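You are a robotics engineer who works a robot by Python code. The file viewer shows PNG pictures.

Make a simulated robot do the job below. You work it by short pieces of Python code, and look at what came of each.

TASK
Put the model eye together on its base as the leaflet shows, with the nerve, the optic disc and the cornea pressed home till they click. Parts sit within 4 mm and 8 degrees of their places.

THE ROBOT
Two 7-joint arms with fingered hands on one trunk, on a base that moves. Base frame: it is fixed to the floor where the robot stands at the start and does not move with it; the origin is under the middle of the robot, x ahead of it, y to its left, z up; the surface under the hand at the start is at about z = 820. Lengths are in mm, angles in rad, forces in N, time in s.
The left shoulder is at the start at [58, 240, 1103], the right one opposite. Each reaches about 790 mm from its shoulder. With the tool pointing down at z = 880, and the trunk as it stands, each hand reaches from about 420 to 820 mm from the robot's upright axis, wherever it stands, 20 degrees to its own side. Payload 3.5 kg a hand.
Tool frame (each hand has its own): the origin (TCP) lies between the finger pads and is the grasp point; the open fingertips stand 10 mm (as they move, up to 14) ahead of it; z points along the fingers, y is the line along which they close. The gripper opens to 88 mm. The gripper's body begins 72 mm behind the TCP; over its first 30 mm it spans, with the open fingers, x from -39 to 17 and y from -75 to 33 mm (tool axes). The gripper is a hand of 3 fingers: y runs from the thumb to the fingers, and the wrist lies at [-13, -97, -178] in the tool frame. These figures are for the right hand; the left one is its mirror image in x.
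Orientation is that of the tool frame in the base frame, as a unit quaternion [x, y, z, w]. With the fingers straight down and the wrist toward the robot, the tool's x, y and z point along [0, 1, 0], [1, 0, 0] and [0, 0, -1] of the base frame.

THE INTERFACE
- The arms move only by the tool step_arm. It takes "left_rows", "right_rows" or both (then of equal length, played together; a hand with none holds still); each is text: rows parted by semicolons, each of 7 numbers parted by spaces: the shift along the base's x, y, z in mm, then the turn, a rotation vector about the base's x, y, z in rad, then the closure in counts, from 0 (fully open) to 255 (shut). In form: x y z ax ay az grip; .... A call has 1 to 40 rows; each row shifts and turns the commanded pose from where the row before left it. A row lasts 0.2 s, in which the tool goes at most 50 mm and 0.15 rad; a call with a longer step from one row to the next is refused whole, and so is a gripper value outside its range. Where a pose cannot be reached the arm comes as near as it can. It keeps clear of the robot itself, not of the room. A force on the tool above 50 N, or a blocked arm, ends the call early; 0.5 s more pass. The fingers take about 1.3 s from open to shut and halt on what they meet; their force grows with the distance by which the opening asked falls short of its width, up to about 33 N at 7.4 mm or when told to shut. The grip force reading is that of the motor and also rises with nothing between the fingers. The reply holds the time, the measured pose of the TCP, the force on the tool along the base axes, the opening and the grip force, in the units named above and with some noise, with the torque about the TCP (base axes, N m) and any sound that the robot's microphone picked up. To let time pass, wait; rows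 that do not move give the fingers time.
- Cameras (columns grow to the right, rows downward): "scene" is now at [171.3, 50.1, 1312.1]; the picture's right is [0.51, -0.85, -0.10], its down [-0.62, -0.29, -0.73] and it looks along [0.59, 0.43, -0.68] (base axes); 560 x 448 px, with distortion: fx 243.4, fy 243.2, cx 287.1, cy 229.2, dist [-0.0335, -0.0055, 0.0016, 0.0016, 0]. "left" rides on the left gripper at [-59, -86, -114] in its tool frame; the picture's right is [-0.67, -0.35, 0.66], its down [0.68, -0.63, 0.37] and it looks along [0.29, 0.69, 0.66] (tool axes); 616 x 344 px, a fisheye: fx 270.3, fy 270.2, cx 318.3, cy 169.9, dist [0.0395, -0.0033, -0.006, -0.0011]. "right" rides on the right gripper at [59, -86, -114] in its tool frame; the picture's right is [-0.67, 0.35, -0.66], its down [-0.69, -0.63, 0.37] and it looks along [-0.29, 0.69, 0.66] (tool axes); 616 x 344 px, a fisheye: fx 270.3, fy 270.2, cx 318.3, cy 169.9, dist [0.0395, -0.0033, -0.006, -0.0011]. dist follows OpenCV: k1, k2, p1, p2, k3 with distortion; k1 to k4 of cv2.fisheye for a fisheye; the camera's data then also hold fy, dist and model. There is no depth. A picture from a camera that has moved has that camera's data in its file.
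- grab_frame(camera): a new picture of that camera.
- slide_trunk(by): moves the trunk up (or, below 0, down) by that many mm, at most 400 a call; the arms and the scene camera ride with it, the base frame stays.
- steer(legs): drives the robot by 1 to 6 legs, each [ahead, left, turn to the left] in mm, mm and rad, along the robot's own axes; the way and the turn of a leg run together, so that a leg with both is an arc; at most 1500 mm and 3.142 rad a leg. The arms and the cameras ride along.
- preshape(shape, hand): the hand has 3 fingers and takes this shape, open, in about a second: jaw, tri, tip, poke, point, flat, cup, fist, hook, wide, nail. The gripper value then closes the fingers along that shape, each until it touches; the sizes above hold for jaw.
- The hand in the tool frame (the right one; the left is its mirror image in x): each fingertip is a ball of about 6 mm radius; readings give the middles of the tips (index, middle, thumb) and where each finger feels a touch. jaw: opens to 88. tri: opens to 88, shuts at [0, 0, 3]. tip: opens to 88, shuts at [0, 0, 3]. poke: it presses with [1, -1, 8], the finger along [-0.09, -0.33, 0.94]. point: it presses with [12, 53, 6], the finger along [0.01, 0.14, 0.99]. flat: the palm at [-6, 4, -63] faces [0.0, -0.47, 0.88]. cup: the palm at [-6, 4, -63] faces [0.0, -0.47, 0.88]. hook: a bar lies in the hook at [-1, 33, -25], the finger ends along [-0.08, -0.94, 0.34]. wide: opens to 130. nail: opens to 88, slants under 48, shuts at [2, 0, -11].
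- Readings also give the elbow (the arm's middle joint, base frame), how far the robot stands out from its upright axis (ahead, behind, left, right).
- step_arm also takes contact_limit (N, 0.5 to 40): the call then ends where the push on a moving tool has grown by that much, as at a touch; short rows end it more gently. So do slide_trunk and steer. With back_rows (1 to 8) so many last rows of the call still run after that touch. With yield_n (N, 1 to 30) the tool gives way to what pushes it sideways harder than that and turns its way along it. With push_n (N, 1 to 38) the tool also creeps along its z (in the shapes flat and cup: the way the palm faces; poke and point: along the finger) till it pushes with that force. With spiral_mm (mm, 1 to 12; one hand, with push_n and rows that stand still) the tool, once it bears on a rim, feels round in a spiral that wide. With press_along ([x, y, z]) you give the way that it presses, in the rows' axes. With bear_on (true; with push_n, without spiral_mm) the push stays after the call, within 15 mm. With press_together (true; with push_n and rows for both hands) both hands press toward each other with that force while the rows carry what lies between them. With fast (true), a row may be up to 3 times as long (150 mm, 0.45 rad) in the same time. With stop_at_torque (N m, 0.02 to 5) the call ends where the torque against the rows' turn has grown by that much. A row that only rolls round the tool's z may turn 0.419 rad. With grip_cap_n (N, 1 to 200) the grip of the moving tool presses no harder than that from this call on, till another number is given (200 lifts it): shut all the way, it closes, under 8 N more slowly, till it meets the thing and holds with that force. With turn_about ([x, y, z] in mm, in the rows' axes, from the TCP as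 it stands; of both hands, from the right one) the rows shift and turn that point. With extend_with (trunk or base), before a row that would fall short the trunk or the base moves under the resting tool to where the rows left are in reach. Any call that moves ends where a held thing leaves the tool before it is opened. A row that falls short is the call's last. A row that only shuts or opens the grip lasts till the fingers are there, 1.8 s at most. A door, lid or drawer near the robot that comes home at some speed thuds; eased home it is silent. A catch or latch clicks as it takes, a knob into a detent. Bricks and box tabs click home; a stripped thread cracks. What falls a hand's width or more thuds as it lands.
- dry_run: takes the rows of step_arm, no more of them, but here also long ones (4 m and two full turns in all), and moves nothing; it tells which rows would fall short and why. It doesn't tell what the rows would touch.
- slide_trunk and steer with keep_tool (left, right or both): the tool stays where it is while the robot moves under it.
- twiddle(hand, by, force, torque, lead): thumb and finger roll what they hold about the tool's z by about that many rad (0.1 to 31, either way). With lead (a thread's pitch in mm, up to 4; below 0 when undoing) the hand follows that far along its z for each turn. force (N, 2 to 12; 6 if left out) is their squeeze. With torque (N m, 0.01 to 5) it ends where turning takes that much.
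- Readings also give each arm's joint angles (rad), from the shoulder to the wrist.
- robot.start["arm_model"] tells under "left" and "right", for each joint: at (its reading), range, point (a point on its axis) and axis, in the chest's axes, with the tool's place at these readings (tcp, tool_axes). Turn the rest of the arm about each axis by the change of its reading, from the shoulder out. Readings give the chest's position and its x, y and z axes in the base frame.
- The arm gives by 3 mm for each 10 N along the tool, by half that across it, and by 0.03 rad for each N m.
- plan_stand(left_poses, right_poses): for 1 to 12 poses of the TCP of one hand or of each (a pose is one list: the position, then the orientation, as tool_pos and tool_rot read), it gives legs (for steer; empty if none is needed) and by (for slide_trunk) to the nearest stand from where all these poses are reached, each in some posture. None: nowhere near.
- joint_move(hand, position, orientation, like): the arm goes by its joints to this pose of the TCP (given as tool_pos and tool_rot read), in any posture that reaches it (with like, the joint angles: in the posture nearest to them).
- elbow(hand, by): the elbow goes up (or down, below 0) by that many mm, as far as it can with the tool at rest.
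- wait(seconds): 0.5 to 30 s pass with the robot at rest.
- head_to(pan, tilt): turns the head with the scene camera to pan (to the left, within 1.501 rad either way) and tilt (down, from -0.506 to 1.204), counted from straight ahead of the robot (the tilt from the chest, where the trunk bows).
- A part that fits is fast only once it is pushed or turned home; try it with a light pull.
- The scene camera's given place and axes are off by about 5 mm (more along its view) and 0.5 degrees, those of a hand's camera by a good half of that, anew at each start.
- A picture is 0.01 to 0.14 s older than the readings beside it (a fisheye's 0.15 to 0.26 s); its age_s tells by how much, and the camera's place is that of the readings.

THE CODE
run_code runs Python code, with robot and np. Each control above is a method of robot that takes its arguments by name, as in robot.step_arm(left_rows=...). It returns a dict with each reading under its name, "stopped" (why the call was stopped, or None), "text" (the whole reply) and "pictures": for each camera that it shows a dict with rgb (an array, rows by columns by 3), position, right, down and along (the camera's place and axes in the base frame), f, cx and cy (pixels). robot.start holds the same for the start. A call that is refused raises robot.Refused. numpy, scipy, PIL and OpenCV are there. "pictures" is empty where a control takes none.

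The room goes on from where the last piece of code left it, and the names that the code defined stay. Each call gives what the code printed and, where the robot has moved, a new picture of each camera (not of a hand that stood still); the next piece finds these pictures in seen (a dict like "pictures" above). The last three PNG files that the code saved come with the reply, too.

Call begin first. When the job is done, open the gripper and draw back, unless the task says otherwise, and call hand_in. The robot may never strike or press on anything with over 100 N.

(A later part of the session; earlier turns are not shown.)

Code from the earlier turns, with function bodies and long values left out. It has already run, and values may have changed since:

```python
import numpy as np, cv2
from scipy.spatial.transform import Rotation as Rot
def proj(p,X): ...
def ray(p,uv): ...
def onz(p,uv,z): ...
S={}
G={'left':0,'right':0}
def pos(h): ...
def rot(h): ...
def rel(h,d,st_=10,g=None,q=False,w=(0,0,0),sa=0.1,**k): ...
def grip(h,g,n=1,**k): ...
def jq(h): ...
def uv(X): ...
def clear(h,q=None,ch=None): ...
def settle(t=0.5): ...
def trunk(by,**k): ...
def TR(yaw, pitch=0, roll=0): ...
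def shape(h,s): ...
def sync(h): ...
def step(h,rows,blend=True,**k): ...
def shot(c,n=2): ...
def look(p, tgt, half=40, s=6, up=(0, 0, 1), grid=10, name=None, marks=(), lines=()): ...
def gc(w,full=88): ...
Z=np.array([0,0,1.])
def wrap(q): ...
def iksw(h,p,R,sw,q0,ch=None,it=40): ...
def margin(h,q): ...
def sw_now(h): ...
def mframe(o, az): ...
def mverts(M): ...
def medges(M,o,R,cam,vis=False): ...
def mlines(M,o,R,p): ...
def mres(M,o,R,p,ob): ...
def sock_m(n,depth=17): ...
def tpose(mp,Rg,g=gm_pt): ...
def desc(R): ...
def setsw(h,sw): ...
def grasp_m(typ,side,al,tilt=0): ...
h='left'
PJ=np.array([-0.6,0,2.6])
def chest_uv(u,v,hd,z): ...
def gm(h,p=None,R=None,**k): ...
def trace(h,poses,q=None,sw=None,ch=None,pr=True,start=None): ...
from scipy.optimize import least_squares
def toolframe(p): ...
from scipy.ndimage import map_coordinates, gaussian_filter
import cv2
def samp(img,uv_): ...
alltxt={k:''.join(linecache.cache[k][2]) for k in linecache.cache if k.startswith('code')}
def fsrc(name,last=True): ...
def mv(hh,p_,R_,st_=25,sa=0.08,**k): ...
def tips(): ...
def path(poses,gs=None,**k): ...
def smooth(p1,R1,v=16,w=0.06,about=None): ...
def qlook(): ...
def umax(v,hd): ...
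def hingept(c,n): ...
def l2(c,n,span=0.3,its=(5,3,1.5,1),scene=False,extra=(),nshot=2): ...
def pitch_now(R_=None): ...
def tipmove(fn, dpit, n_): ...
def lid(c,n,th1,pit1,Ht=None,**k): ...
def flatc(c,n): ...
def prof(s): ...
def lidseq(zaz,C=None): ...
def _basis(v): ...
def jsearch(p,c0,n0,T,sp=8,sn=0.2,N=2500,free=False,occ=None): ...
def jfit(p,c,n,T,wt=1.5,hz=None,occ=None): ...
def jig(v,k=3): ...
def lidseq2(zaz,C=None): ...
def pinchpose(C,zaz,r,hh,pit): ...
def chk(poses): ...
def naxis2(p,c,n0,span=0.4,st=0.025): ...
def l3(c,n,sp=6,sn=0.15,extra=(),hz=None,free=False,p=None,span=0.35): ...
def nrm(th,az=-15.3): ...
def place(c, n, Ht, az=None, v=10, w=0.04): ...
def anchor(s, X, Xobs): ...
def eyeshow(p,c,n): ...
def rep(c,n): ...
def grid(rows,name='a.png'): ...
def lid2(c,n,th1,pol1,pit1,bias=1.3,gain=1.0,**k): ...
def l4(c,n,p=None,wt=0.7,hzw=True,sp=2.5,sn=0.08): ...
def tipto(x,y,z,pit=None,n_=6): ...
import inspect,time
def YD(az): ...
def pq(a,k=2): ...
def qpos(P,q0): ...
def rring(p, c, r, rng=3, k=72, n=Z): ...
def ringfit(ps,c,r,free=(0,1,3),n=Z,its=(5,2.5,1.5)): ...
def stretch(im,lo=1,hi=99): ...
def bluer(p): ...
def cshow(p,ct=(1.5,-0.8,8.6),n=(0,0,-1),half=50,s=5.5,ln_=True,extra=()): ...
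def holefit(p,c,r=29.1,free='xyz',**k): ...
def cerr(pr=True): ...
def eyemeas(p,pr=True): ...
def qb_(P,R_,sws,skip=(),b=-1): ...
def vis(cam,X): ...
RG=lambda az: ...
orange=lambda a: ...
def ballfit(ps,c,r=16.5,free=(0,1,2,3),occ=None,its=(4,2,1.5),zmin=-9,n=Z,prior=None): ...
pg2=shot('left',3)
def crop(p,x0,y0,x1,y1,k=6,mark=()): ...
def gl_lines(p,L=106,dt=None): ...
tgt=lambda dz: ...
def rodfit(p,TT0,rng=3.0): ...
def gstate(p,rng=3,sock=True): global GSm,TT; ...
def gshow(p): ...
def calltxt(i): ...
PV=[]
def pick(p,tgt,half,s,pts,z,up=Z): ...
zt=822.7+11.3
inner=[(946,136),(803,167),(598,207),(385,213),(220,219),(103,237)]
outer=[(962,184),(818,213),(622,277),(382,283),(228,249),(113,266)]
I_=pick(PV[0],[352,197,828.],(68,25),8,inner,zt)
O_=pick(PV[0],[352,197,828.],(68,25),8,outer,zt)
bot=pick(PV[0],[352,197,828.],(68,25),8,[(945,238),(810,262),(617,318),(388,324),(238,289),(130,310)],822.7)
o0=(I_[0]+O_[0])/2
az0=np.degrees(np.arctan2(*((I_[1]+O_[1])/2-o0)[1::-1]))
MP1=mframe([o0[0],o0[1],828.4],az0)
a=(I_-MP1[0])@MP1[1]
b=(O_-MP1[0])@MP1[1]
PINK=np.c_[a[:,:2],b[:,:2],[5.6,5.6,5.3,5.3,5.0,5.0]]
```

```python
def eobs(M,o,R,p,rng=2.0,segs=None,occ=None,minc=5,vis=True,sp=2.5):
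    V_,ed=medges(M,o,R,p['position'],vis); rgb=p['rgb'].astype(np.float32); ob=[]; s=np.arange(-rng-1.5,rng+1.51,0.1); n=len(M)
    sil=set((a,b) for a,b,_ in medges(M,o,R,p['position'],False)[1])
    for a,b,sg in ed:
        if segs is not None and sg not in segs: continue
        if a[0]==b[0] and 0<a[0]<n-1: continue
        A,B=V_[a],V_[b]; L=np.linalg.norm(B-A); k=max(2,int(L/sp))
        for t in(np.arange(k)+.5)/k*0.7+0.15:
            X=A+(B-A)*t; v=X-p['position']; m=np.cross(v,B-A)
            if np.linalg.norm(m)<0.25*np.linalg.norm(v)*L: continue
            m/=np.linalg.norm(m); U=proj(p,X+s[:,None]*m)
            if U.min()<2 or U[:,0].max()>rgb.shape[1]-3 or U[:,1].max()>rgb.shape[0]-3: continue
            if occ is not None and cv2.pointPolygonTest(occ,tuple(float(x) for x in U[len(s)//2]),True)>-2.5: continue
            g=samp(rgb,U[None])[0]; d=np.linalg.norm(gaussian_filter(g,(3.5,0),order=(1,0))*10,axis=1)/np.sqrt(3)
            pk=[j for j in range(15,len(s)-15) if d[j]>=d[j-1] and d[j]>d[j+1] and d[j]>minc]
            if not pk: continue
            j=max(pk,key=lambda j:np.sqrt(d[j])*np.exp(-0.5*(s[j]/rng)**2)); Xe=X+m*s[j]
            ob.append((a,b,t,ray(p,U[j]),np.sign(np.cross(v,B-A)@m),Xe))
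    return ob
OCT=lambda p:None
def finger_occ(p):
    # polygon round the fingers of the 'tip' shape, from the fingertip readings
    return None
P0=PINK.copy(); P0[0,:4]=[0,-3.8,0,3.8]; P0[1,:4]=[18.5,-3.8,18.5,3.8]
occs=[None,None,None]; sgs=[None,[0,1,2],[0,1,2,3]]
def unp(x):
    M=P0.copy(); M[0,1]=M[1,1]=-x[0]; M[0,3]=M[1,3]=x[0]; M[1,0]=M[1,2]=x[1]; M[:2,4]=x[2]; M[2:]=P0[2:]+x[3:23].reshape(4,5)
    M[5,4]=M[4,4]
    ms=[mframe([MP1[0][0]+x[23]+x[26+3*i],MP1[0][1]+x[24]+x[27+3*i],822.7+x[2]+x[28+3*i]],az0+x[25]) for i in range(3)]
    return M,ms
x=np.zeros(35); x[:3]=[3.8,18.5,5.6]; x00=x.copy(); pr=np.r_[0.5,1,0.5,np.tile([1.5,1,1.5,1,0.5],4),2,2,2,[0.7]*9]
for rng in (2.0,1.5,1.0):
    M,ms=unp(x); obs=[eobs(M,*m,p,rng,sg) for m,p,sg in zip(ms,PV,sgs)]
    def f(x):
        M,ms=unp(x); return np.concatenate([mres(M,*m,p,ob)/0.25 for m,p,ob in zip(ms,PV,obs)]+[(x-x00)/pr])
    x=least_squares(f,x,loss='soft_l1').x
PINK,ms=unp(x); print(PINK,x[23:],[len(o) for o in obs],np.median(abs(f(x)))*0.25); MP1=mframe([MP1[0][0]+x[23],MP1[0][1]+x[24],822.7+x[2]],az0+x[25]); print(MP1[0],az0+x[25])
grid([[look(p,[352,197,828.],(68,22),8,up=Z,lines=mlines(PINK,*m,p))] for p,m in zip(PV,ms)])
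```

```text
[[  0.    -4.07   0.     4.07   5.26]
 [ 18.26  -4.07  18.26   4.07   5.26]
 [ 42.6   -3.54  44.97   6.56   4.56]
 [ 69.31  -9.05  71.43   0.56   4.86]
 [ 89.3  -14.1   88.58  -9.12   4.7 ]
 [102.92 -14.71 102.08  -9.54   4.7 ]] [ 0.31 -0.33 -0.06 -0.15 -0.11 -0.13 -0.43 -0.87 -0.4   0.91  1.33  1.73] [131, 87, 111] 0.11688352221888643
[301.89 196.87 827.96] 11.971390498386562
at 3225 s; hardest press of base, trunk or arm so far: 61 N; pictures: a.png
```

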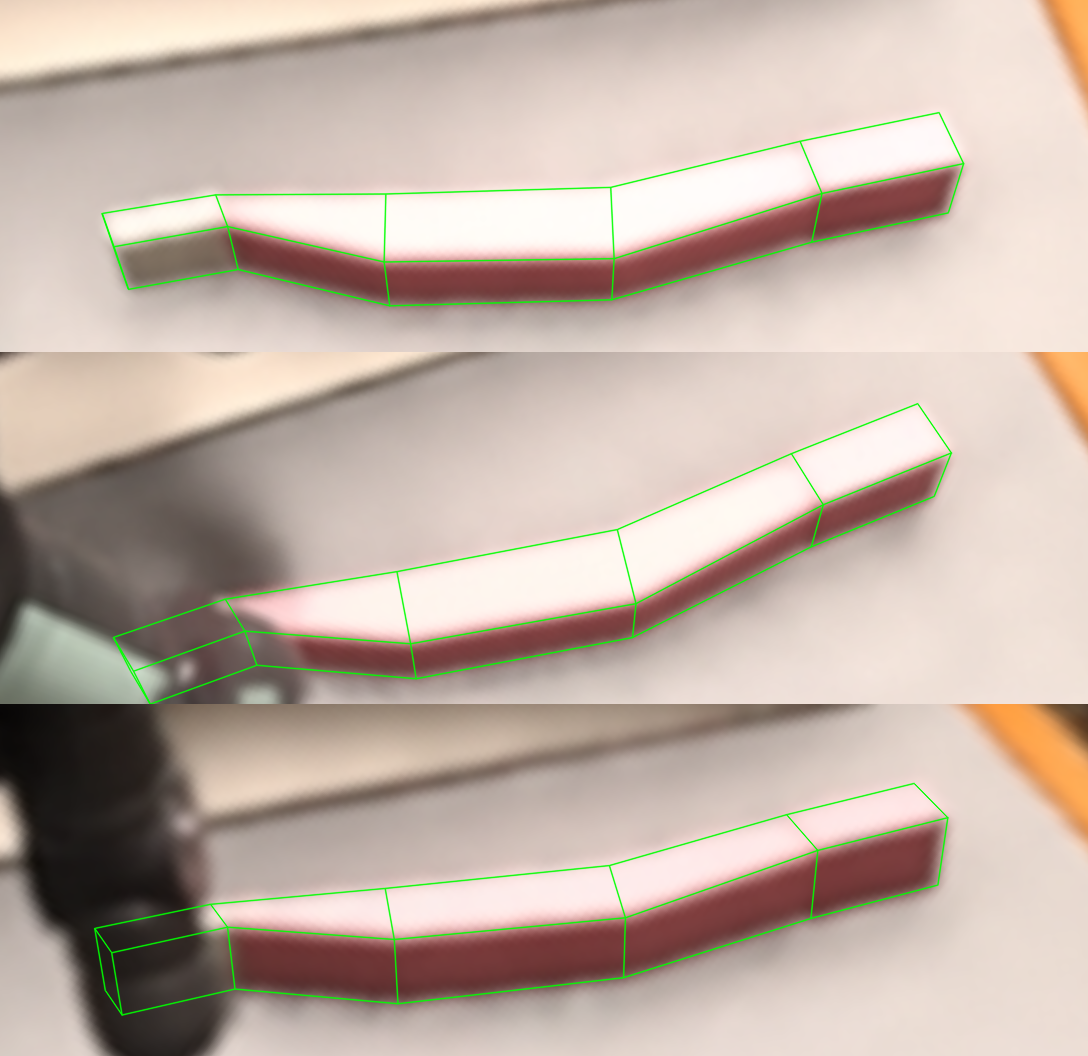

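```python
PINK=np.array([[0,-4.0,0,4.0,5.35],[18.3,-4.0,18.3,4.0,5.35],[42.8,-3.5,44.8,6.5,4.7],[69.3,-9.05,71.4,0.55,4.85],[89.1,-14.0,88.8,-9.3,4.7],[102.6,-14.3,102.4,-9.6,4.7]])
def efit(M,p,o,R,pr=(3,3,0.3,0.003,0.003,0.05),c=(50,0,0),segs=None,its=(4,2.5,1.5,1.0),occ=None,say=True,minc=5):
    c=np.array(c,float); pr=np.array(pr,float); ps_=p if isinstance(p,list) else [p]
    def ps(x):
        R2=R@Rot.from_rotvec(x[3:]).as_matrix(); return o+R@(c+x[:3])-R2@c,R2
    x=np.zeros(6); rb2=lambda r:np.sign(r)*np.sqrt(2*(np.sqrt(1+r*r)-1))
    for rng in its:
        obs=[eobs(M,*ps(x),q,rng,segs,occ,minc=minc) for q in ps_]
        x=least_squares(lambda x:np.concatenate([x/pr]+[0.6*rb2(mres(M,*ps(x),q,ob)/0.3) for q,ob in zip(ps_,obs)]),x,x_scale=pr).x
    res=np.concatenate([mres(M,*ps(x),q,ob) for q,ob in zip(ps_,obs)]); efit.ob=obs; efit.med=np.median(abs(res))
    if say: print('efit n',len(res),'med %.2f'%efit.med,'shift',x[:3],'rot',np.degrees(x[3:]))
    return ps(x)
p=pg2; a=onz(p,(368,162),828); b=onz(p,(314,160),828); print(a,b,np.linalg.norm(a-b))
azp=np.degrees(np.arctan2(*(b-a)[1::-1]))+6.6
MP2=efit(PINK,p,*mframe([a[0],a[1],828.05],azp)); print(MP2[0],np.degrees(np.arctan2(MP2[1][1,0],MP2[1][0,0])))
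grid([[look(p,MP2[0]+MP2[1]@[50,0,0],(68,25),6,lines=mlines(PINK,*MP2,p))]])
print(fsrc('bodyd')); print(fsrc('_envd2') if False else ''); 
for i in range(0,200):
    t=calltxt(i)
    if t and 'def envd' in t: print(i,t[t.index('def envd'):][:1100]); print()
```

```text
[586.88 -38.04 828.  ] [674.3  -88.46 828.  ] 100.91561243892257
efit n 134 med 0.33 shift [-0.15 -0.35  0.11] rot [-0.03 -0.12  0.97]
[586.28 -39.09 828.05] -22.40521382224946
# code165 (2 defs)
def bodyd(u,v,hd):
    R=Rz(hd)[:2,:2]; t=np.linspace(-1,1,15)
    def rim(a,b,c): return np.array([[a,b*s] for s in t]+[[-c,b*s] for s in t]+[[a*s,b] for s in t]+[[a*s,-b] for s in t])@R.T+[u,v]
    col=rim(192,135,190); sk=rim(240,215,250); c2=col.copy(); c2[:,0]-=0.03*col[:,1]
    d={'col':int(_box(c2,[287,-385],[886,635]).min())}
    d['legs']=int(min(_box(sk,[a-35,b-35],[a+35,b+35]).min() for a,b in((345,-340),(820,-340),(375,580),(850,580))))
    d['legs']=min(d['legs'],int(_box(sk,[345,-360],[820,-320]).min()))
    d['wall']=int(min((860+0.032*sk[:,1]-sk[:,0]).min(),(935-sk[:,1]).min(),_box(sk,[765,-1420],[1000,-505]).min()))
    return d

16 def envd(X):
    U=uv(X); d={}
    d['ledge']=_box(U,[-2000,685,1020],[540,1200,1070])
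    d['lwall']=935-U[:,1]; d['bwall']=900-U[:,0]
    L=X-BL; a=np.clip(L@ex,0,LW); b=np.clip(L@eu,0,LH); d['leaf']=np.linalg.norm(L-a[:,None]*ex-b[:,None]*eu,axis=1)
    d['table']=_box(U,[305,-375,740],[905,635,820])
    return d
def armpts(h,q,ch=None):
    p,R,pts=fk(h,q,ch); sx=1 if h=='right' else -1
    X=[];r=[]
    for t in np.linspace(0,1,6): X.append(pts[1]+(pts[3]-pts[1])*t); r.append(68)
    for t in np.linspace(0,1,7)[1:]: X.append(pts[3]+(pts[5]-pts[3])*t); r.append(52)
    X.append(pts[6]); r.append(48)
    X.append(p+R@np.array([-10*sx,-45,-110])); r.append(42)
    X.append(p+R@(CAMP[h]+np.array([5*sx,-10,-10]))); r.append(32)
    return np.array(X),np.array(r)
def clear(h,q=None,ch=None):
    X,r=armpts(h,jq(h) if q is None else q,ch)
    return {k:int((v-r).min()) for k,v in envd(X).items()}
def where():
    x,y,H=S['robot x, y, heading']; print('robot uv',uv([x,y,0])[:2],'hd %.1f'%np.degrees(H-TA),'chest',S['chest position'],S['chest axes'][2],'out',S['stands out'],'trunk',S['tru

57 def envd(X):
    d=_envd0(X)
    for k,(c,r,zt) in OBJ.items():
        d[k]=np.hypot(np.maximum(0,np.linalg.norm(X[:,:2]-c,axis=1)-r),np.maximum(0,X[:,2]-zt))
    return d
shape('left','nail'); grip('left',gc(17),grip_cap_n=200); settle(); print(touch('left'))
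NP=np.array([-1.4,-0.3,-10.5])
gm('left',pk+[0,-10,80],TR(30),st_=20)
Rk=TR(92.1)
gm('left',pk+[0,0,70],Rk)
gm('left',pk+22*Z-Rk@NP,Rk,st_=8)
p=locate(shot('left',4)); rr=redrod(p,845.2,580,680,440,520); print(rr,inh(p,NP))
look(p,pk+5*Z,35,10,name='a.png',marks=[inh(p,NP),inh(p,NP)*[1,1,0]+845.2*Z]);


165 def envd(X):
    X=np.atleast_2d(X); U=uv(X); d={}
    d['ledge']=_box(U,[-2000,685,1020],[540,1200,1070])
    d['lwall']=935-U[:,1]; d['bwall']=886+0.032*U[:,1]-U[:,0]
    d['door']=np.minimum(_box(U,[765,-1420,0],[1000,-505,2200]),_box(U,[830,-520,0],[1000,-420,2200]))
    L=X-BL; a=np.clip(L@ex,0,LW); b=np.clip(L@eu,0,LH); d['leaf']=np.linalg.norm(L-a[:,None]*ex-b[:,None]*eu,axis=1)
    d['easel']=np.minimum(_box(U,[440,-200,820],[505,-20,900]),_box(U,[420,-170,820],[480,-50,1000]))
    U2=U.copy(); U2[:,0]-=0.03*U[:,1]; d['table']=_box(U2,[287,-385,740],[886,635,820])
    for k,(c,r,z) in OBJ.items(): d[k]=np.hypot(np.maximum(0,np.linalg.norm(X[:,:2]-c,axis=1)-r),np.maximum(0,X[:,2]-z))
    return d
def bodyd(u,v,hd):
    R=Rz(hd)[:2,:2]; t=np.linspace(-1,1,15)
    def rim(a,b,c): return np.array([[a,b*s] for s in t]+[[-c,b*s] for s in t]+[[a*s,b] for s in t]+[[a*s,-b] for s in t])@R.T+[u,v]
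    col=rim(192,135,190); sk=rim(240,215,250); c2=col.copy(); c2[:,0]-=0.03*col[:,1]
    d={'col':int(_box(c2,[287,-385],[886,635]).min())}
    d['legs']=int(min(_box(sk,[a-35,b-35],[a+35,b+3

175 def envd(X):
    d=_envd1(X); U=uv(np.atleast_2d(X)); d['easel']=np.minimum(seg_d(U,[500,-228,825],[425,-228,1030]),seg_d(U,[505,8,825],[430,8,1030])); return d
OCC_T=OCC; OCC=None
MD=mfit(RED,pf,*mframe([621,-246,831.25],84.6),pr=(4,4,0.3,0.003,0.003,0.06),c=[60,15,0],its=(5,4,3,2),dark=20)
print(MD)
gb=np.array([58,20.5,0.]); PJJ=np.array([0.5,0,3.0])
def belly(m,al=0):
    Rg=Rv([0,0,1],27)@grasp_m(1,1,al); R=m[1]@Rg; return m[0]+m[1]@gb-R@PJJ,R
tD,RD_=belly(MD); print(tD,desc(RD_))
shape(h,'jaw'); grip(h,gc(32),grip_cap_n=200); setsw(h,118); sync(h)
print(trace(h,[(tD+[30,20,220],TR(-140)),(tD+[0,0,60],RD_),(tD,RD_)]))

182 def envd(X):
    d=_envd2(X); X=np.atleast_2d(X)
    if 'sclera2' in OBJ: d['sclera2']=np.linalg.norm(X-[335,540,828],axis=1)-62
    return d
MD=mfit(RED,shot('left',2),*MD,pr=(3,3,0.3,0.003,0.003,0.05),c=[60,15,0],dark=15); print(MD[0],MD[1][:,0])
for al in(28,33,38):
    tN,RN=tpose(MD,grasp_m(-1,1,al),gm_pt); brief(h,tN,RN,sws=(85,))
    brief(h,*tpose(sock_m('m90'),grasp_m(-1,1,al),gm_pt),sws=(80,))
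at 3225 s; hardest press of base, trunk or arm so far: 61 N; pictures: a.png
```

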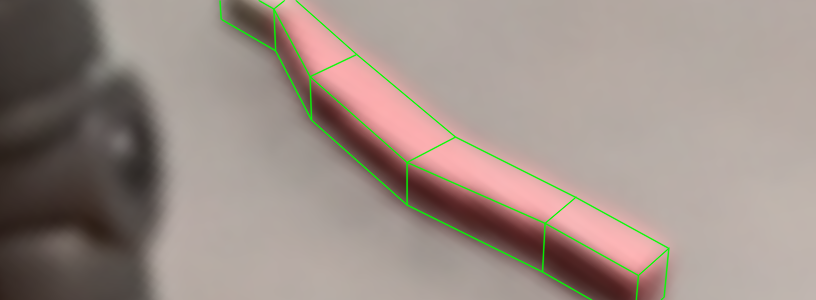

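```python
gN=np.array([28,0.7,0.]); pN=MP2[0]+MP2[1]@gN+[0,0,3.3]; print(pN,uv(pN))
t0=time.time()
for v_,hd_ in ((175,-45),(120,-45),(120,-60),(60,-45),(60,-60),(0,-45)):
    u_=umax(v_,hd_)
    for cz in (1200,1290):
        c_=chest_uv(u_,v_,hd_,cz); out=[]
        for sw in (70,90,110,130):
            for sd in ((1.8,-1.4,-0.8),(-1.5,1.4,1.5)):
                q,e=iksw('left',pN,TR(-109.4),sw,[0.3+sw/100,0.6,-0.8,1.0,*sd],c_); q[4:]=wrap(q[4:])
                if e>0.01 or q[3]<0: continue
                cl=min({k:x for k,x in clear('left',q,c_).items() if k!='table'}.items(),key=lambda x:x[1]); mg=margin('left',q).min(); out.append((int(min(cl[1],mg*130,80)),sw,q.round(2),round(float(mg),2),cl))
        out.sort(key=lambda o:-o[0]); print((u_,v_,hd_,cz),end=''); pq(out,1)
print(time.time()-t0)
```

```text
[612.44 -49.11 831.41] [ 597.22 -144.27  831.41]
(35, 175, -45, 1200)    [(-22, 130, '[ 1.38  0.46 -1.96  0.4  -0.5   1.12  1.27]', 0.37, ('leaf', -22))]
(35, 175, -45, 1290)    []
(35, 120, -45, 1200)    [(33, 130, '[ 1.43  0.75 -1.97  0.89 -0.47  0.86  1.34]', 0.6, ('leaf', 33))]
(35, 120, -45, 1290)    []
(50, 120, -60, 1200)    [(59, 130, '[ 1.32  1.23 -1.91  1.36 -0.48  0.58  1.46]', 0.66, ('leaf', 59))]
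(50, 120, -60, 1290)    [(72, 130, '[ 1.04  0.91 -1.82  0.89 -0.37  0.72  1.21]', 0.75, ('leaf', 72))]
(30, 60, -45, 1200)    [(40, 130, '[ 1.41  0.94 -1.96  1.13 -0.48  0.78  1.31]', 0.6, ('leaf', 40))]
(30, 60, -45, 1290)    [(5, 130, '[ 1.09  0.51 -1.9   0.34 -0.47  1.12  1.01]', 0.31, ('leaf', 5))]
(50, 60, -60, 1200)    [(54, 130, '[ 1.23  1.39 -1.85  1.52 -0.52  0.55  1.42]', 0.72, ('leaf', 54))]
(50, 60, -60, 1290)    [(80, 130, '[ 0.96  1.09 -1.75  1.12 -0.4   0.63  1.19]', 0.81, ('leaf', 84))]
(30, 0, -45, 1200)    [(46, 130, '[ 1.37  1.12 -1.94  1.3  -0.51  0.74  1.28]', 0.62, ('leaf', 46))]
(30, 0, -45, 1290)    [(48, 130, '[ 1.09  0.8  -1.86  0.79 -0.45  0.9   1.04]', 0.7, ('leaf', 48))]
1.2857918739318848
at 3225 s; hardest press of base, trunk or arm so far: 61 N; pictures: none, as the robot has not moved
```

```python
gP=np.array([96.3,-11.8,0.]); MP1=(np.array([301.7,196.6,828.05]),MP1[1])
RgP=grasp_m(-1,1,48); tN,RN=tpose(MP1,RgP,gP); print(tN,desc(RN))
ch=(np.array(S['chest position']),np.array(S['chest axes']).T)
o_,R2=sock_m('p2',0); Rt7=Rot.from_rotvec(R2[:,2]*np.radians(7)).as_matrix(); print('tilted h',Rt7@R2[:,0],'o',R2[:,1])
tP,RP=tpose((o_,Rt7@R2),RgP,gP); print(tP,desc(RP)); pq(qb_(tP,RP,(80,95,110,120)),4)
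grip(h,gc(20))
gm(h,tN+[10,10,45],RN); print(sw_now(h),sorted(clear(h).items(),key=lambda x:x[1])[:3])
gm(h,tN-RN[:,2]*14+[0,0,3],RN,st_=10); settle(); p=shot('left',4); print(S['left_fingertips'])
m=efit(PINK,p,*MP1,pr=(2,2,0.5,0.003,0.003,0.02),segs=[0,1,2]); pp=m[0]+m[1]@gP; T0,Rt=toolframe(p); print('pinch point in tool',(pp-T0)@Rt)
grid([[look(p,m[0]+m[1]@[70,-5,0],(70,50),5,lines=mlines(PINK,*m,p))]])
```

```text
[400.64 205.52 829.34] y az -78 z az -168 el -42
tilted h [-0.12  0.03  0.99] o [-0.96  0.26  0.  ]
[588.86 578.1  958.99] y az -15 z az 67 el -48
    [(50, 110, '[ 0.72  1.6  -1.07  1.96  0.62 -1.23  1.28]', 0.56, ('eye', 50)), (50, 120, '[ 1.19  1.63 -1.65  1.96  0.58 -1.18  1.44]', 0.55, ('eye', 50)), (38, 95, '[ 0.33  1.44 -0.54  1.94  0.64 -1.31  1.06]', 0.57, ('ledge', 38)), (1, 80, '[ 0.19  1.25 -0.26  1.93  0.62 -1.38  0.85]', 0.58, ('ledge', 1))]
left p=[400.5 288.6 872.3] F=[-0.2 -0.3 -0.1] T=[ 0.01  0.   -0.01] open=17.2 ff=0.0
err 1.7 mm 0.3 deg q [ 0.8   0.87 -0.99  1.47  2.55 -1.36 -0.14] sw 81 ('table', 80) left p=[411.8 216.5 873.7] F=[ 0.  -0.5 -0.9] T=[-0.01  0.02  0.  ] open=17.8 ff=0.0
80.55286783036577 [('table', 80), ('leaf', 116), ('rack', 128)]
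err 1.6 mm 0.2 deg q [ 0.79  0.81 -1.03  1.38  2.54 -1.34 -0.21] sw 80 ('table', 48) left p=[411.1 206.3 840.9] F=[-0.1  0.2 -0.1] T=[ 0.01 -0.01 -0.02] open=17.8 ff=0.0
[[-0.4, 15.8, 3.7], [6.7, -3.5, -40.0], [-0.3, -16.6, 3.1]]
efit n 87 med 0.10 shift [0.5  0.18 0.17] rot [-0.    0.01  0.1 ]
pinch point in tool [ 1.76 -0.94 17.96]
at 3233 s; hardest press of base, trunk or arm so far: 61 N; pictures: scene, left, a.png
```

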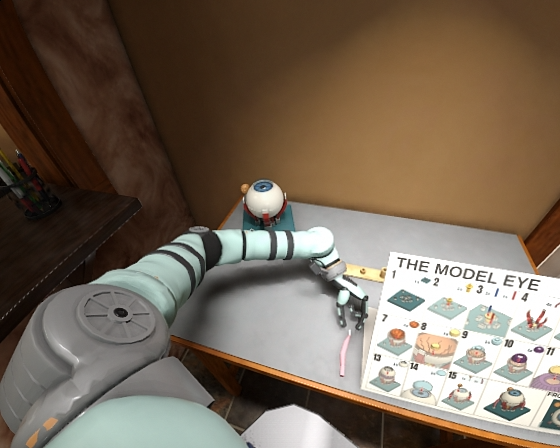

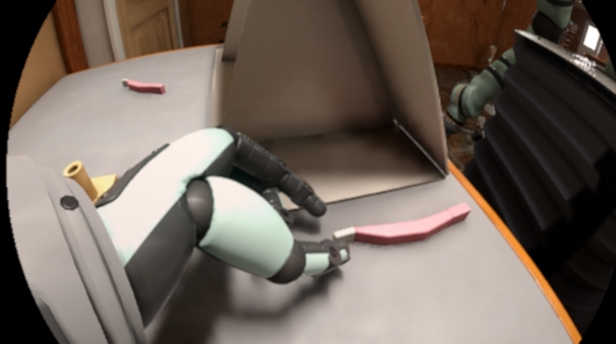

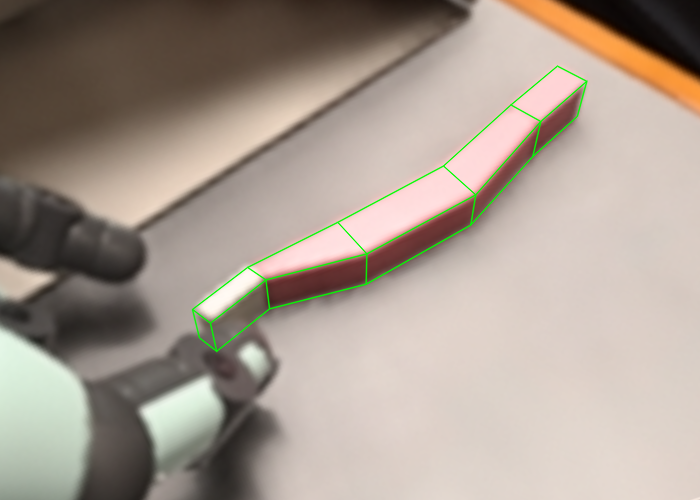

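```python
MP1=m
d=pp+[0,0,3.0]-(T0+Rt@PJ); rel(h,d,st_=3); settle(); t0_=str(S['left_touch'])
for i in range(5):
    step(h,[[0,0,-0.9,0,0,0,G[h]]]); settle(); print((tips())[:,2],S['left_touch'],S['left_mean force'])
    if str(S['left_touch'])!=t0_ and any(t is not None for t in S['left_touch']): break
p=shot('left',4); m=efit(PINK,p,*MP1,pr=(1.5,1.5,0.7,0.003,0.003,0.01),segs=[0,1,2]); T0,Rt=toolframe(p); print('pinch on muscle',m[1].T@(T0+Rt@PJ-m[0]))
grid([[look(p,m[0]+m[1]@[80,-5,0],(50,40),7,lines=mlines(PINK,*m,p))]])
```

```text
left p=[400.5 206.3 834.4] F=[-0.7 -0.8 -0.2] T=[-0.03 -0.01 -0.02] open=17.8 ff=0.1
[830.54 854.52 830.82] [[-1.7, 11.2, 3.0], [8.6, 12.5, 5.2], [0.5, -13.1, 2.5]] [0.25, 0.22, 0.03]
[828.34 852.32 828.79] [[-1.7, 11.2, 3.0], [8.6, 12.5, 5.2], [0.5, -13.1, 2.5]] [-0.28, -0.12, -0.24]
[828.64 852.62 827.98] [None, None, [4.9, -18.0, 9.6]] [-0.53, 0.41, 0.47]
efit n 87 med 0.10 shift [ 0.83 -0.57 -0.01] rot [-0.   -0.    0.01]
pinch on muscle [ 96.7  -11.2    0.68]
at 3239 s; hardest press of base, trunk or arm so far: 61 N; pictures: scene, left, a.png
```

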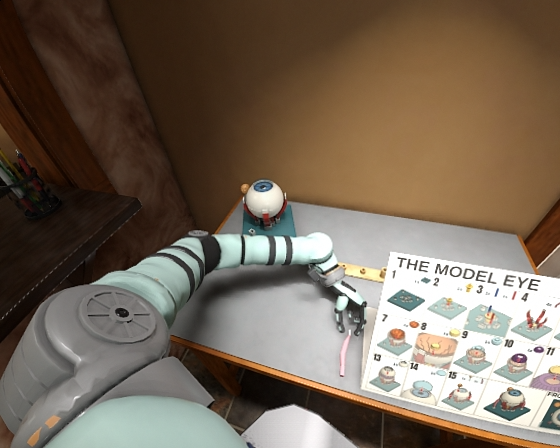

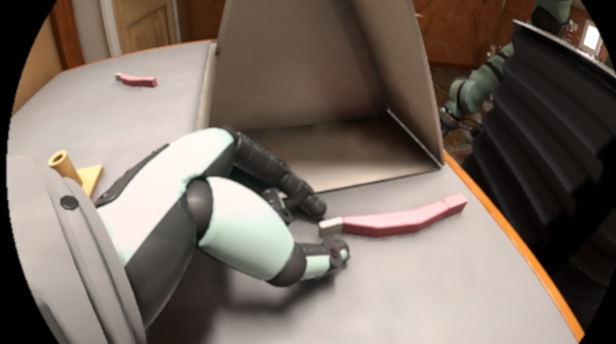

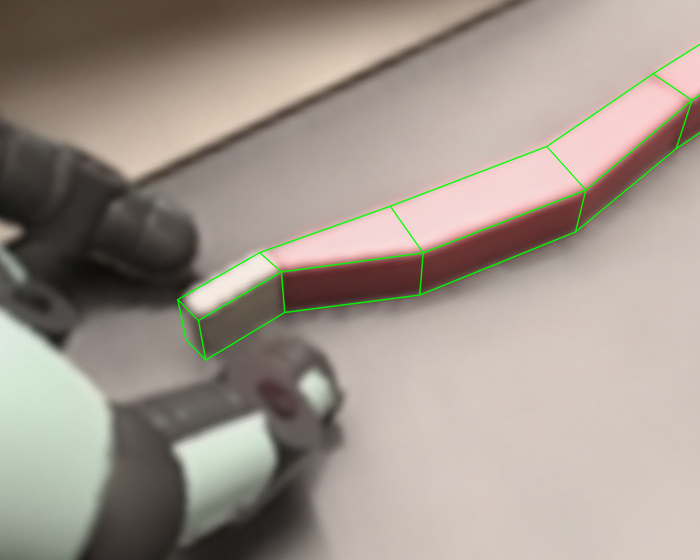

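```python
step(h,[[0,0,0.5,0,0,0,G[h]]]); MP1=m
grip(h,255,n=2,grip_cap_n=3); grip(h,255,n=2,grip_cap_n=6); settle(); print(S['left_touch'],S['left_fingertips'],S['left_opening'])
p=shot('left',3); m=efit(PINK,p,*MP1,pr=(1.5,1.5,0.5,0.02,0.02,0.05),segs=[0,1,2],c=gP); T0,Rt=toolframe(p); print('pinch on muscle',m[1].T@(T0+Rt@PJ-m[0]))
tf=lambda p,m:(lambda T0,Rt:(Rt.T@(m[0]-T0),Rt.T@m[1]))(*toolframe(p))
fw=lambda p,hm:(lambda T0,Rt:(T0+Rt@hm[0],Rt@hm[1]))(*toolframe(p))
HP=tf(p,m); HP0=HP
r=step(h,[[0,0,3,0,0,0,255]]*6); settle(); p2=shot('left',3); print(S['left_touch'],S['left_fingertips'],S['left_opening'])
m2=efit(PINK,p2,*fw(p2,HP),pr=(0.5,0.5,0.5,0.03,0.1,0.05),segs=[0,1,2],c=gP,its=(6,4,2.5,1.5,1))
grid([[look(p,m[0]+m[1]@[60,-5,0],(68,40),8,lines=mlines(PINK,*m,p))],[look(p2,m2[0]+m2[1]@[60,-5,0],(68,40),8,lines=mlines(PINK,*m2,p2))]])
```

```text
left p=[401.8 206.1 831.1] F=[0.1 0.8 1.1] T=[-0.02 -0.01 -0.02] open=0.1 ff=3.1
left p=[401.8 206.1 831.1] F=[-0.4 -0.6  0. ] T=[-0.01  0.03 -0.01] open=0.1 ff=5.8
[[-1.4, 3.5, 3.2], None, [0.2, -1.7, 2.5]] [[-1.2, 6.6, 4.3], [7.0, -2.2, -48.7], [-0.8, -5.9, 3.5]] 0.1
efit n 34 med 0.62 shift [-2.52 -3.67  0.53] rot [ 2.59  0.36 -5.1 ]
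pinch on muscle [98.35 -7.    0.35]
[[-1.7, 3.4, 2.8], None, [-0.8, -2.2, 2.5]] [[-1.2, 6.6, 4.3], [7.0, -2.2, -48.7], [-0.8, -5.9, 3.5]] 0.1
efit n 55 med 0.45 shift [-0.1  -0.27  0.45] rot [ 7.08 -2.71 -1.05]
at 3245 s; hardest press of base, trunk or arm so far: 61 N; pictures: scene, left, a.png
```

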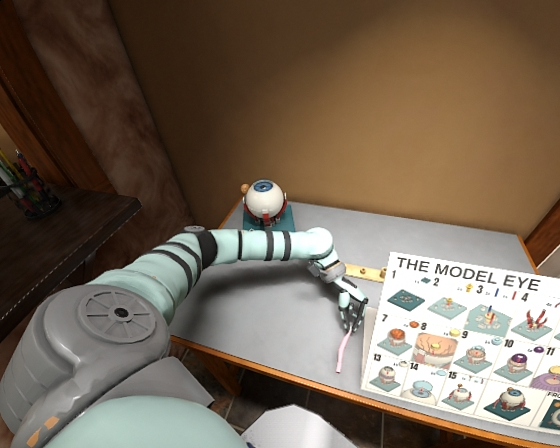

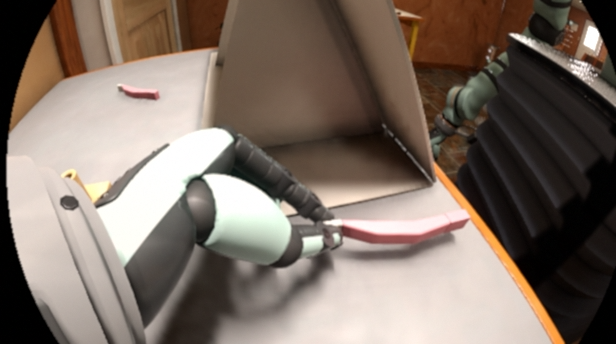

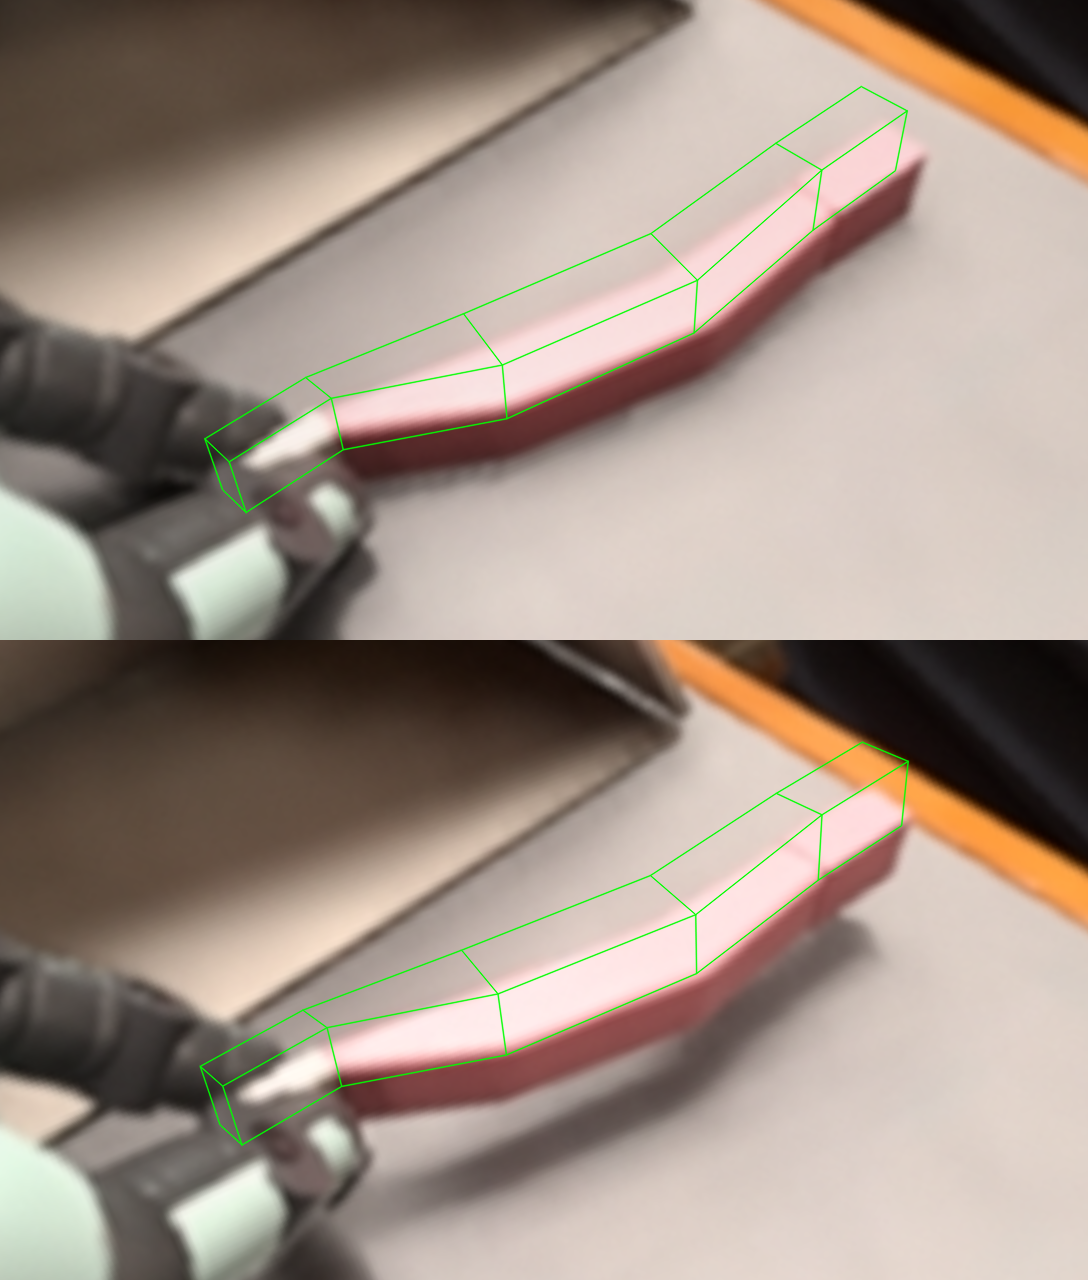

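```python
def pinkp(p):
    a=p['rgb'].astype(np.float32); a=cv2.GaussianBlur(a,(0,0),0.6); r,g,b=a[...,0],a[...,1],a[...,2]
    return (r-g)/(r+g+30)-np.maximum(0,(g-b))/(g+b+30)*1.0
def esearch(M,p,o,R,c,sr=(4,8,8),sp=0.6,N=900,segs=(0,1,2,3),occ=None):
    pk=np.clip(pinkp(p),0,0.12)/0.12; rgb=cv2.GaussianBlur(p['rgb'].astype(np.float32),(0,0),0.7); c=np.array(c,float)
    def ps(x):
        R2=R@Rot.from_rotvec(np.radians(x[3:])).as_matrix(); return o+R@(c+x[:3])-R2@c,R2
    V0=mverts(M); cam=p['position']; _,ed=medges(M,o,R,cam,False); _,ev=medges(M,o,R,cam,True); tt=np.linspace(0.15,0.85,4)
    A=[];D=[];C=[];SIL=[]; sil=set((a,b) for a,b,_ in ed)
    for a,b,sg in ev:
        if sg not in segs or (a[0]==b[0] and a[0]>0): continue
        for t in tt: A.append(V0[a]+(V0[b]-V0[a])*t); D.append(V0[b]-V0[a]); C.append(V0[sg:sg+2].mean((0,1))); SIL.append((a,b) in sil)
    A,D,C,SIL=map(np.array,(A,D,C,SIL))
    def sc(x,w):
        o2,R2=ps(x); X=A@R2.T+o2; m=np.cross(X-cam,D@R2.T); m/=np.linalg.norm(m,axis=1)[:,None]; m*=np.sign((m*(X-(C@R2.T+o2))).sum(1))[:,None]
        Ui=proj(p,X-w*m)[None]; Uo=proj(p,X+w*m)[None]
        g=np.sqrt(np.linalg.norm(samp(rgb,Ui)[0]-samp(rgb,Uo)[0],axis=1)/60).clip(0,1.3); k=(samp(pk,Ui)[0]-samp(pk,Uo)[0])*SIL
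        return g.mean()+1.5*k.mean()-0.01*((x[:3]/sp)**2).sum()-0.01*((x[3:]/np.array(sr))**2).sum()
    rs=np.random.RandomState(0); mu=np.zeros(6); sg=np.r_[[sp]*3,sr].astype(float); best=mu
    for it in range(6):
        Xs=mu+rs.randn(N if it==0 else N//4,6)*sg; Xs[0]=best; s_=np.array([sc(x,1.8 if it<2 else 1.0) for x in Xs]); i=np.argsort(-s_)[:15]; best=Xs[i[0]]; mu=Xs[i].mean(0); sg=Xs[i].std(0)*1.3+0.1
    esearch.s=s_[i[0]]; return ps(best)
def ptrack(p,sr=(3,6,6),pr=(0.4,0.3,0.4,0.05,0.05,0.05),segs=(0,1,2,3),say=True,N=700,occ=None):
    global HP
    T0,Rt=toolframe(p); R0=Rt@HP[1]; o0=T0+Rt@PP-R0@gP
    m=esearch(PINK,p,o0,R0,gP,sr,0.4,N=N,segs=segs); m=efit(PINK,p,T0+Rt@PP-m[1]@gP,m[1],pr=pr,c=gP,segs=list(segs),its=(1.8,1.2,0.9),say=False,occ=occ); HP=tf(p,m)
    if say: print('  track sc %.2f n %d med %.2f'%(esearch.s,len(efit.ob[0]),efit.med),'rot vs grasp',np.degrees(Rot.from_matrix(RgP@HP[1]).as_rotvec()),'pinch',HP[1].T@(PP-HP[0]),'foot',HP[0])
    return m
PP=np.array([-0.9,0.5,3.4]); gP=np.array([96.3,-11.8,0.5]); HP=(None,RgP.T)
m=ptrack(p,sr=(4,4,8),pr=(1,0.5,0.5,0.05,0.05,0.05)); m2=ptrack(p2,sr=(4,8,4),pr=(1,0.5,0.5,0.05,0.05,0.05))
grid([[look(p,m[0]+m[1]@[60,-5,0],(68,36),8,lines=mlines(PINK,*m,p))],[look(p2,m2[0]+m2[1]@[60,-5,0],(68,36),8,lines=mlines(PINK,*m2,p2))]])
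```

```text
track sc 1.63 n 109 med 0.09 rot vs grasp [-0.85 -0.19 -5.71] pinch [ 95.68 -12.09   0.66] foot [-62.88 -21.03  74.07]
  track sc 1.59 n 109 med 0.09 rot vs grasp [-1.64 -3.4  -5.29] pinch [ 95.53 -12.     0.61] foot [-58.69 -20.15  77.6 ]
at 3245 s; hardest press of base, trunk or arm so far: 61 N; pictures: a.png
```

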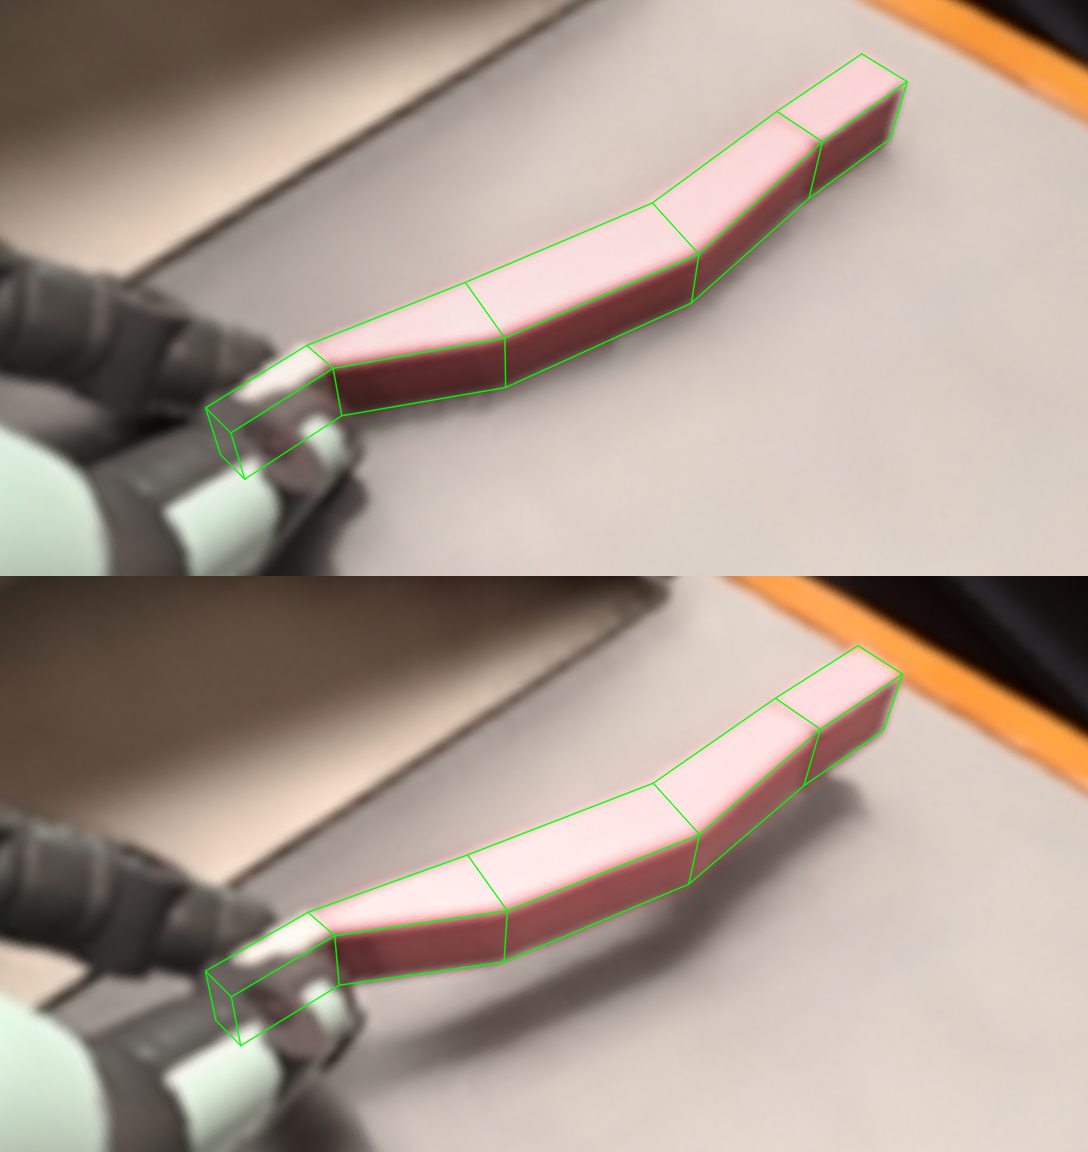

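```python
def ptool(mp): R_=mp[1]@HP[1].T; return mp[0]-R_@HP[0],R_
def psock(n,d=(0,0,0),th=0,side=0):
    o_,R2=sock_m(n,0); Q=Rot.from_rotvec(R2[:,2]*np.radians(th)+R2[:,1]*np.radians(side)).as_matrix(); return o_+R2@np.array(d,float),Q@R2
sync(h); path(smooth([500,300,900],rot(h),v=12)); print(sw_now(h),min(clear(h).items(),key=lambda x:x[1]))
tU,RU_=ptool((np.array([560,440,885.]),psock('p2',th=5)[1])); print(tU,desc(RU_))
for sw in (90,105,115): print(sw); trace(h,[(tU,RU_),ptool(psock('p2',(25,25,10),7)),ptool(psock('p2',(0,0,0),7))],sw=sw)
```

```text
left p=[499.4 301.1 898.8] F=[ 0.9 -0.1 -0.6] T=[ 0.01 -0.01 -0.02] open=0.1 ff=5.9
[ 0.82  0.8  -0.67  1.03  2.7  -1.96 -0.04]
68.21086433052233 ('eye', 31)
[561.98 437.33 984.3 ] y az -13 z az 64 el -51
90
    [ 0.79  1.31 -0.92  2.18  0.88 -1.89  1.52] (0.08, 5) ('eye', 31) e 0.000
    [ 0.05  1.43 -0.2   2.09  0.64 -1.35  1.09] (0.08, 5) ('ledge', 20) e 0.001
    [ 0.19  1.38 -0.36  1.96  0.57 -1.27  1.08] (0.08, 5) ('ledge', 16) e 0.001
105
    [ 1.18  1.4  -1.41  2.19  0.91 -1.79  1.7 ] (-0.11, 5) ('eye', 31) e 0.000
    [ 0.25  1.64 -0.53  2.1   0.62 -1.28  1.32] (-0.11, 5) ('eye', 31) e 0.002
    [ 0.44  1.57 -0.75  1.97  0.56 -1.21  1.31] (-0.11, 5) ('eye', 31) e 0.002
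115
    [ 1.48  1.4  -1.79  2.19  0.91 -1.71  1.82] (-0.26, 5) ('eye', 31) e 0.001
    [ 0.73  1.75 -1.11  2.12  0.58 -1.23  1.48] (-0.26, 5) ('eye', 31) e 0.002
    [ 0.84  1.65 -1.25  1.99  0.52 -1.17  1.48] (-0.26, 5) ('eye', 31) e 0.002
at 3248 s; hardest press of base, trunk or arm so far: 61 N; pictures: scene, left
```

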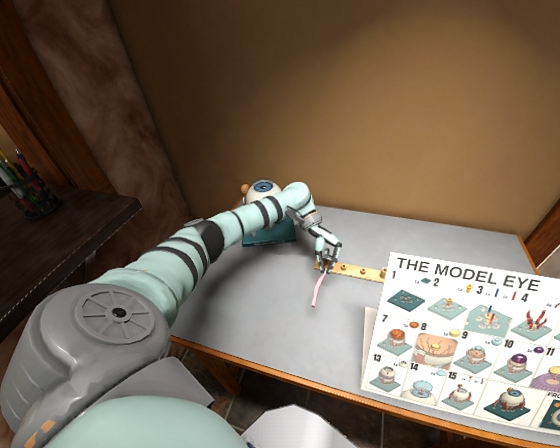

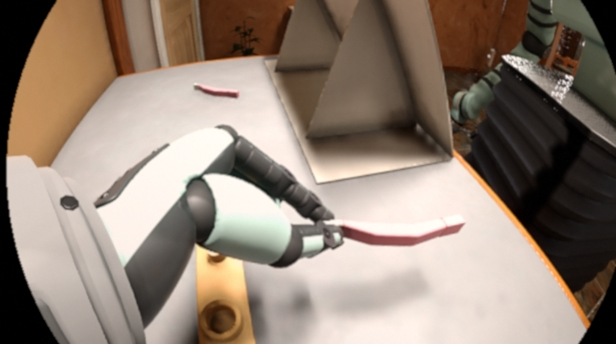

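```python
trunk(70); sync(h); print(pos(h),jq(h),sw_now(h),sorted(clear(h).items(),key=lambda x:x[1])[:3])
mid=(np.array([500,320,990.]),Rot.from_rotvec(0.5*Rot.from_matrix(RU_@rot(h).T).as_rotvec()).as_matrix()@rot(h))
tU,RU_=ptool((np.array([550,450,895.]),psock('p2',th=5)[1]))
for sw in (70,85): print(sw); trace(h,[mid,(tU,RU_)],sw=sw)
ch=(np.array(S['chest position']),np.array(S['chest axes']).T); pq(qb_(*ptool(psock('p2',(0,0,0),7)),(85,95,105,115)),4)
```

```text
trunk None [-6.4, 183.8, 1272.7] [0.0325, -0.0075, 0.9994] [-348.0, 107.0]
[499.5 301.  971.1] [ 0.81  0.7  -0.59  0.89  2.66 -2.07 -0.01] 61.40159047975335 [('eye', 56), ('m180', 104), ('m270', 109)]
70
    [ 0.55  1.04 -0.55  1.92  1.51 -1.43  0.65] (0.3, 5) ('eye', 74) e 0.001
    [ 0.38  1.   -0.6   2.05  0.55 -1.79  1.21] (0.3, 5) ('ledge', 59) e 0.001
85
    [ 0.73  1.2  -0.84  1.93  1.52 -1.18  0.66] (0.14, 5) ('eye', 74) e 0.000
    [ 0.57  1.17 -0.88  2.06  0.64 -1.77  1.44] (0.14, 5) ('eye', 74) e 0.000
    [(54, 95, '[ 0.32  1.3  -0.71  1.78  0.36 -1.16  1.23]', 0.73, ('eye', 54)), (54, 105, '[ 0.5   1.39 -0.98  1.79  0.36 -1.15  1.39]', 0.72, ('eye', 54)), (54, 115, '[ 0.76  1.45 -1.33  1.8   0.36 -1.15  1.56]', 0.72, ('eye', 54)), (41, 85, '[ 0.21  1.19 -0.5   1.77  0.35 -1.17  1.06]', 0.74, ('ledge', 41))]
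at 3250 s; hardest press of base, trunk or arm so far: 61 N; pictures: scene, right, left
```

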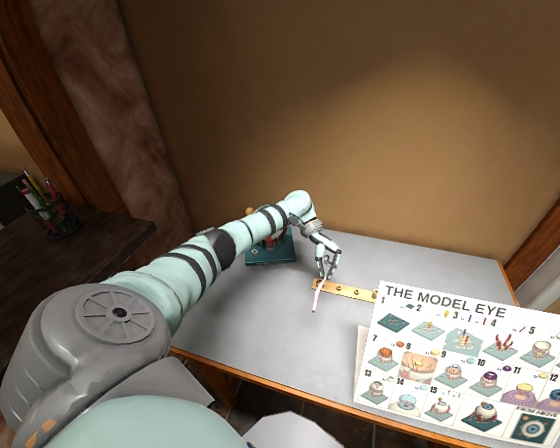

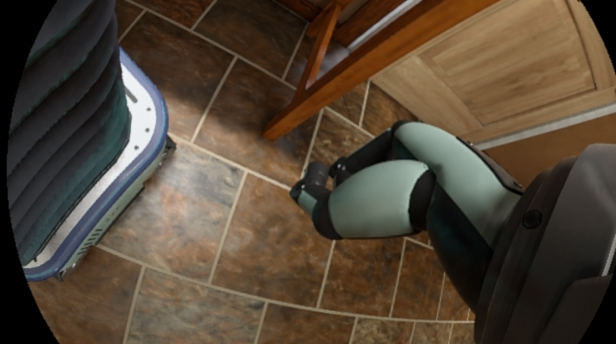

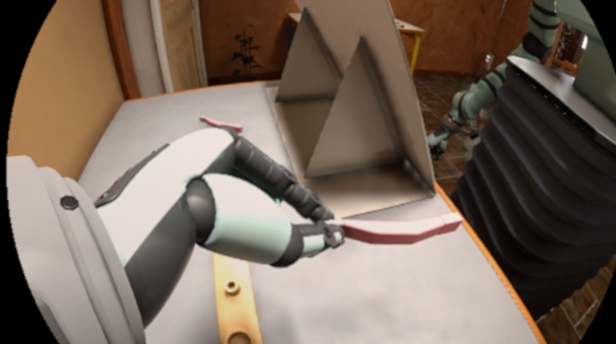

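```python
def stat(): print('   sw %.0f'%sw_now(h),sorted(clear(h).items(),key=lambda x:x[1])[:2])
sync(h); path(smooth(*mid,v=12,w=0.06)); stat()
setsw(h,95); sync(h)
path(smooth(tU,RU_,v=12,w=0.06)); stat(); settle()
p=shot('left',3); m=ptrack(p,sr=(3,7,4)); print(m[0],m[1][:,0])
grid([[look(p,m[0]+m[1]@[50,-5,0],(45,62),5,lines=mlines(PINK,*m,p)),crop(p,200,110,360,280,3.6)]])
```

```text
left p=[500.4 320.5 989.9] F=[-0.7  0.6 -0.2] T=[ 0.   -0.01  0.03] open=0.1 ff=5.8
[ 0.55  1.04 -0.55  1.94  1.51 -1.44  0.66]
   sw 70 [('ledge', 84), ('corb', 108)]
elbow 96 None sw 94 [ 0.9   1.28 -1.07  1.95  1.51 -1.03  0.69] ('leaf', 134)
left p=[551.1 445.7 994.5] F=[-0.5  0.2 -0.1] T=[ 0.02  0.01 -0.07] open=0.1 ff=6.0
[ 0.75  1.24 -1.12  2.07  0.69 -1.76  1.58]
   sw 94 [('ledge', 115), ('corb', 140)]
  track sc 1.64 n 82 med 0.29 rot vs grasp [  1.09 -10.61  -2.91] pinch [ 95.95 -12.27   1.29] foot [-49.54 -16.79  85.21]
[555.46 460.04 896.31] [-0.15 -0.09  0.99]
at 3260 s; hardest press of base, trunk or arm so far: 61 N; pictures: scene, left, a.png
```

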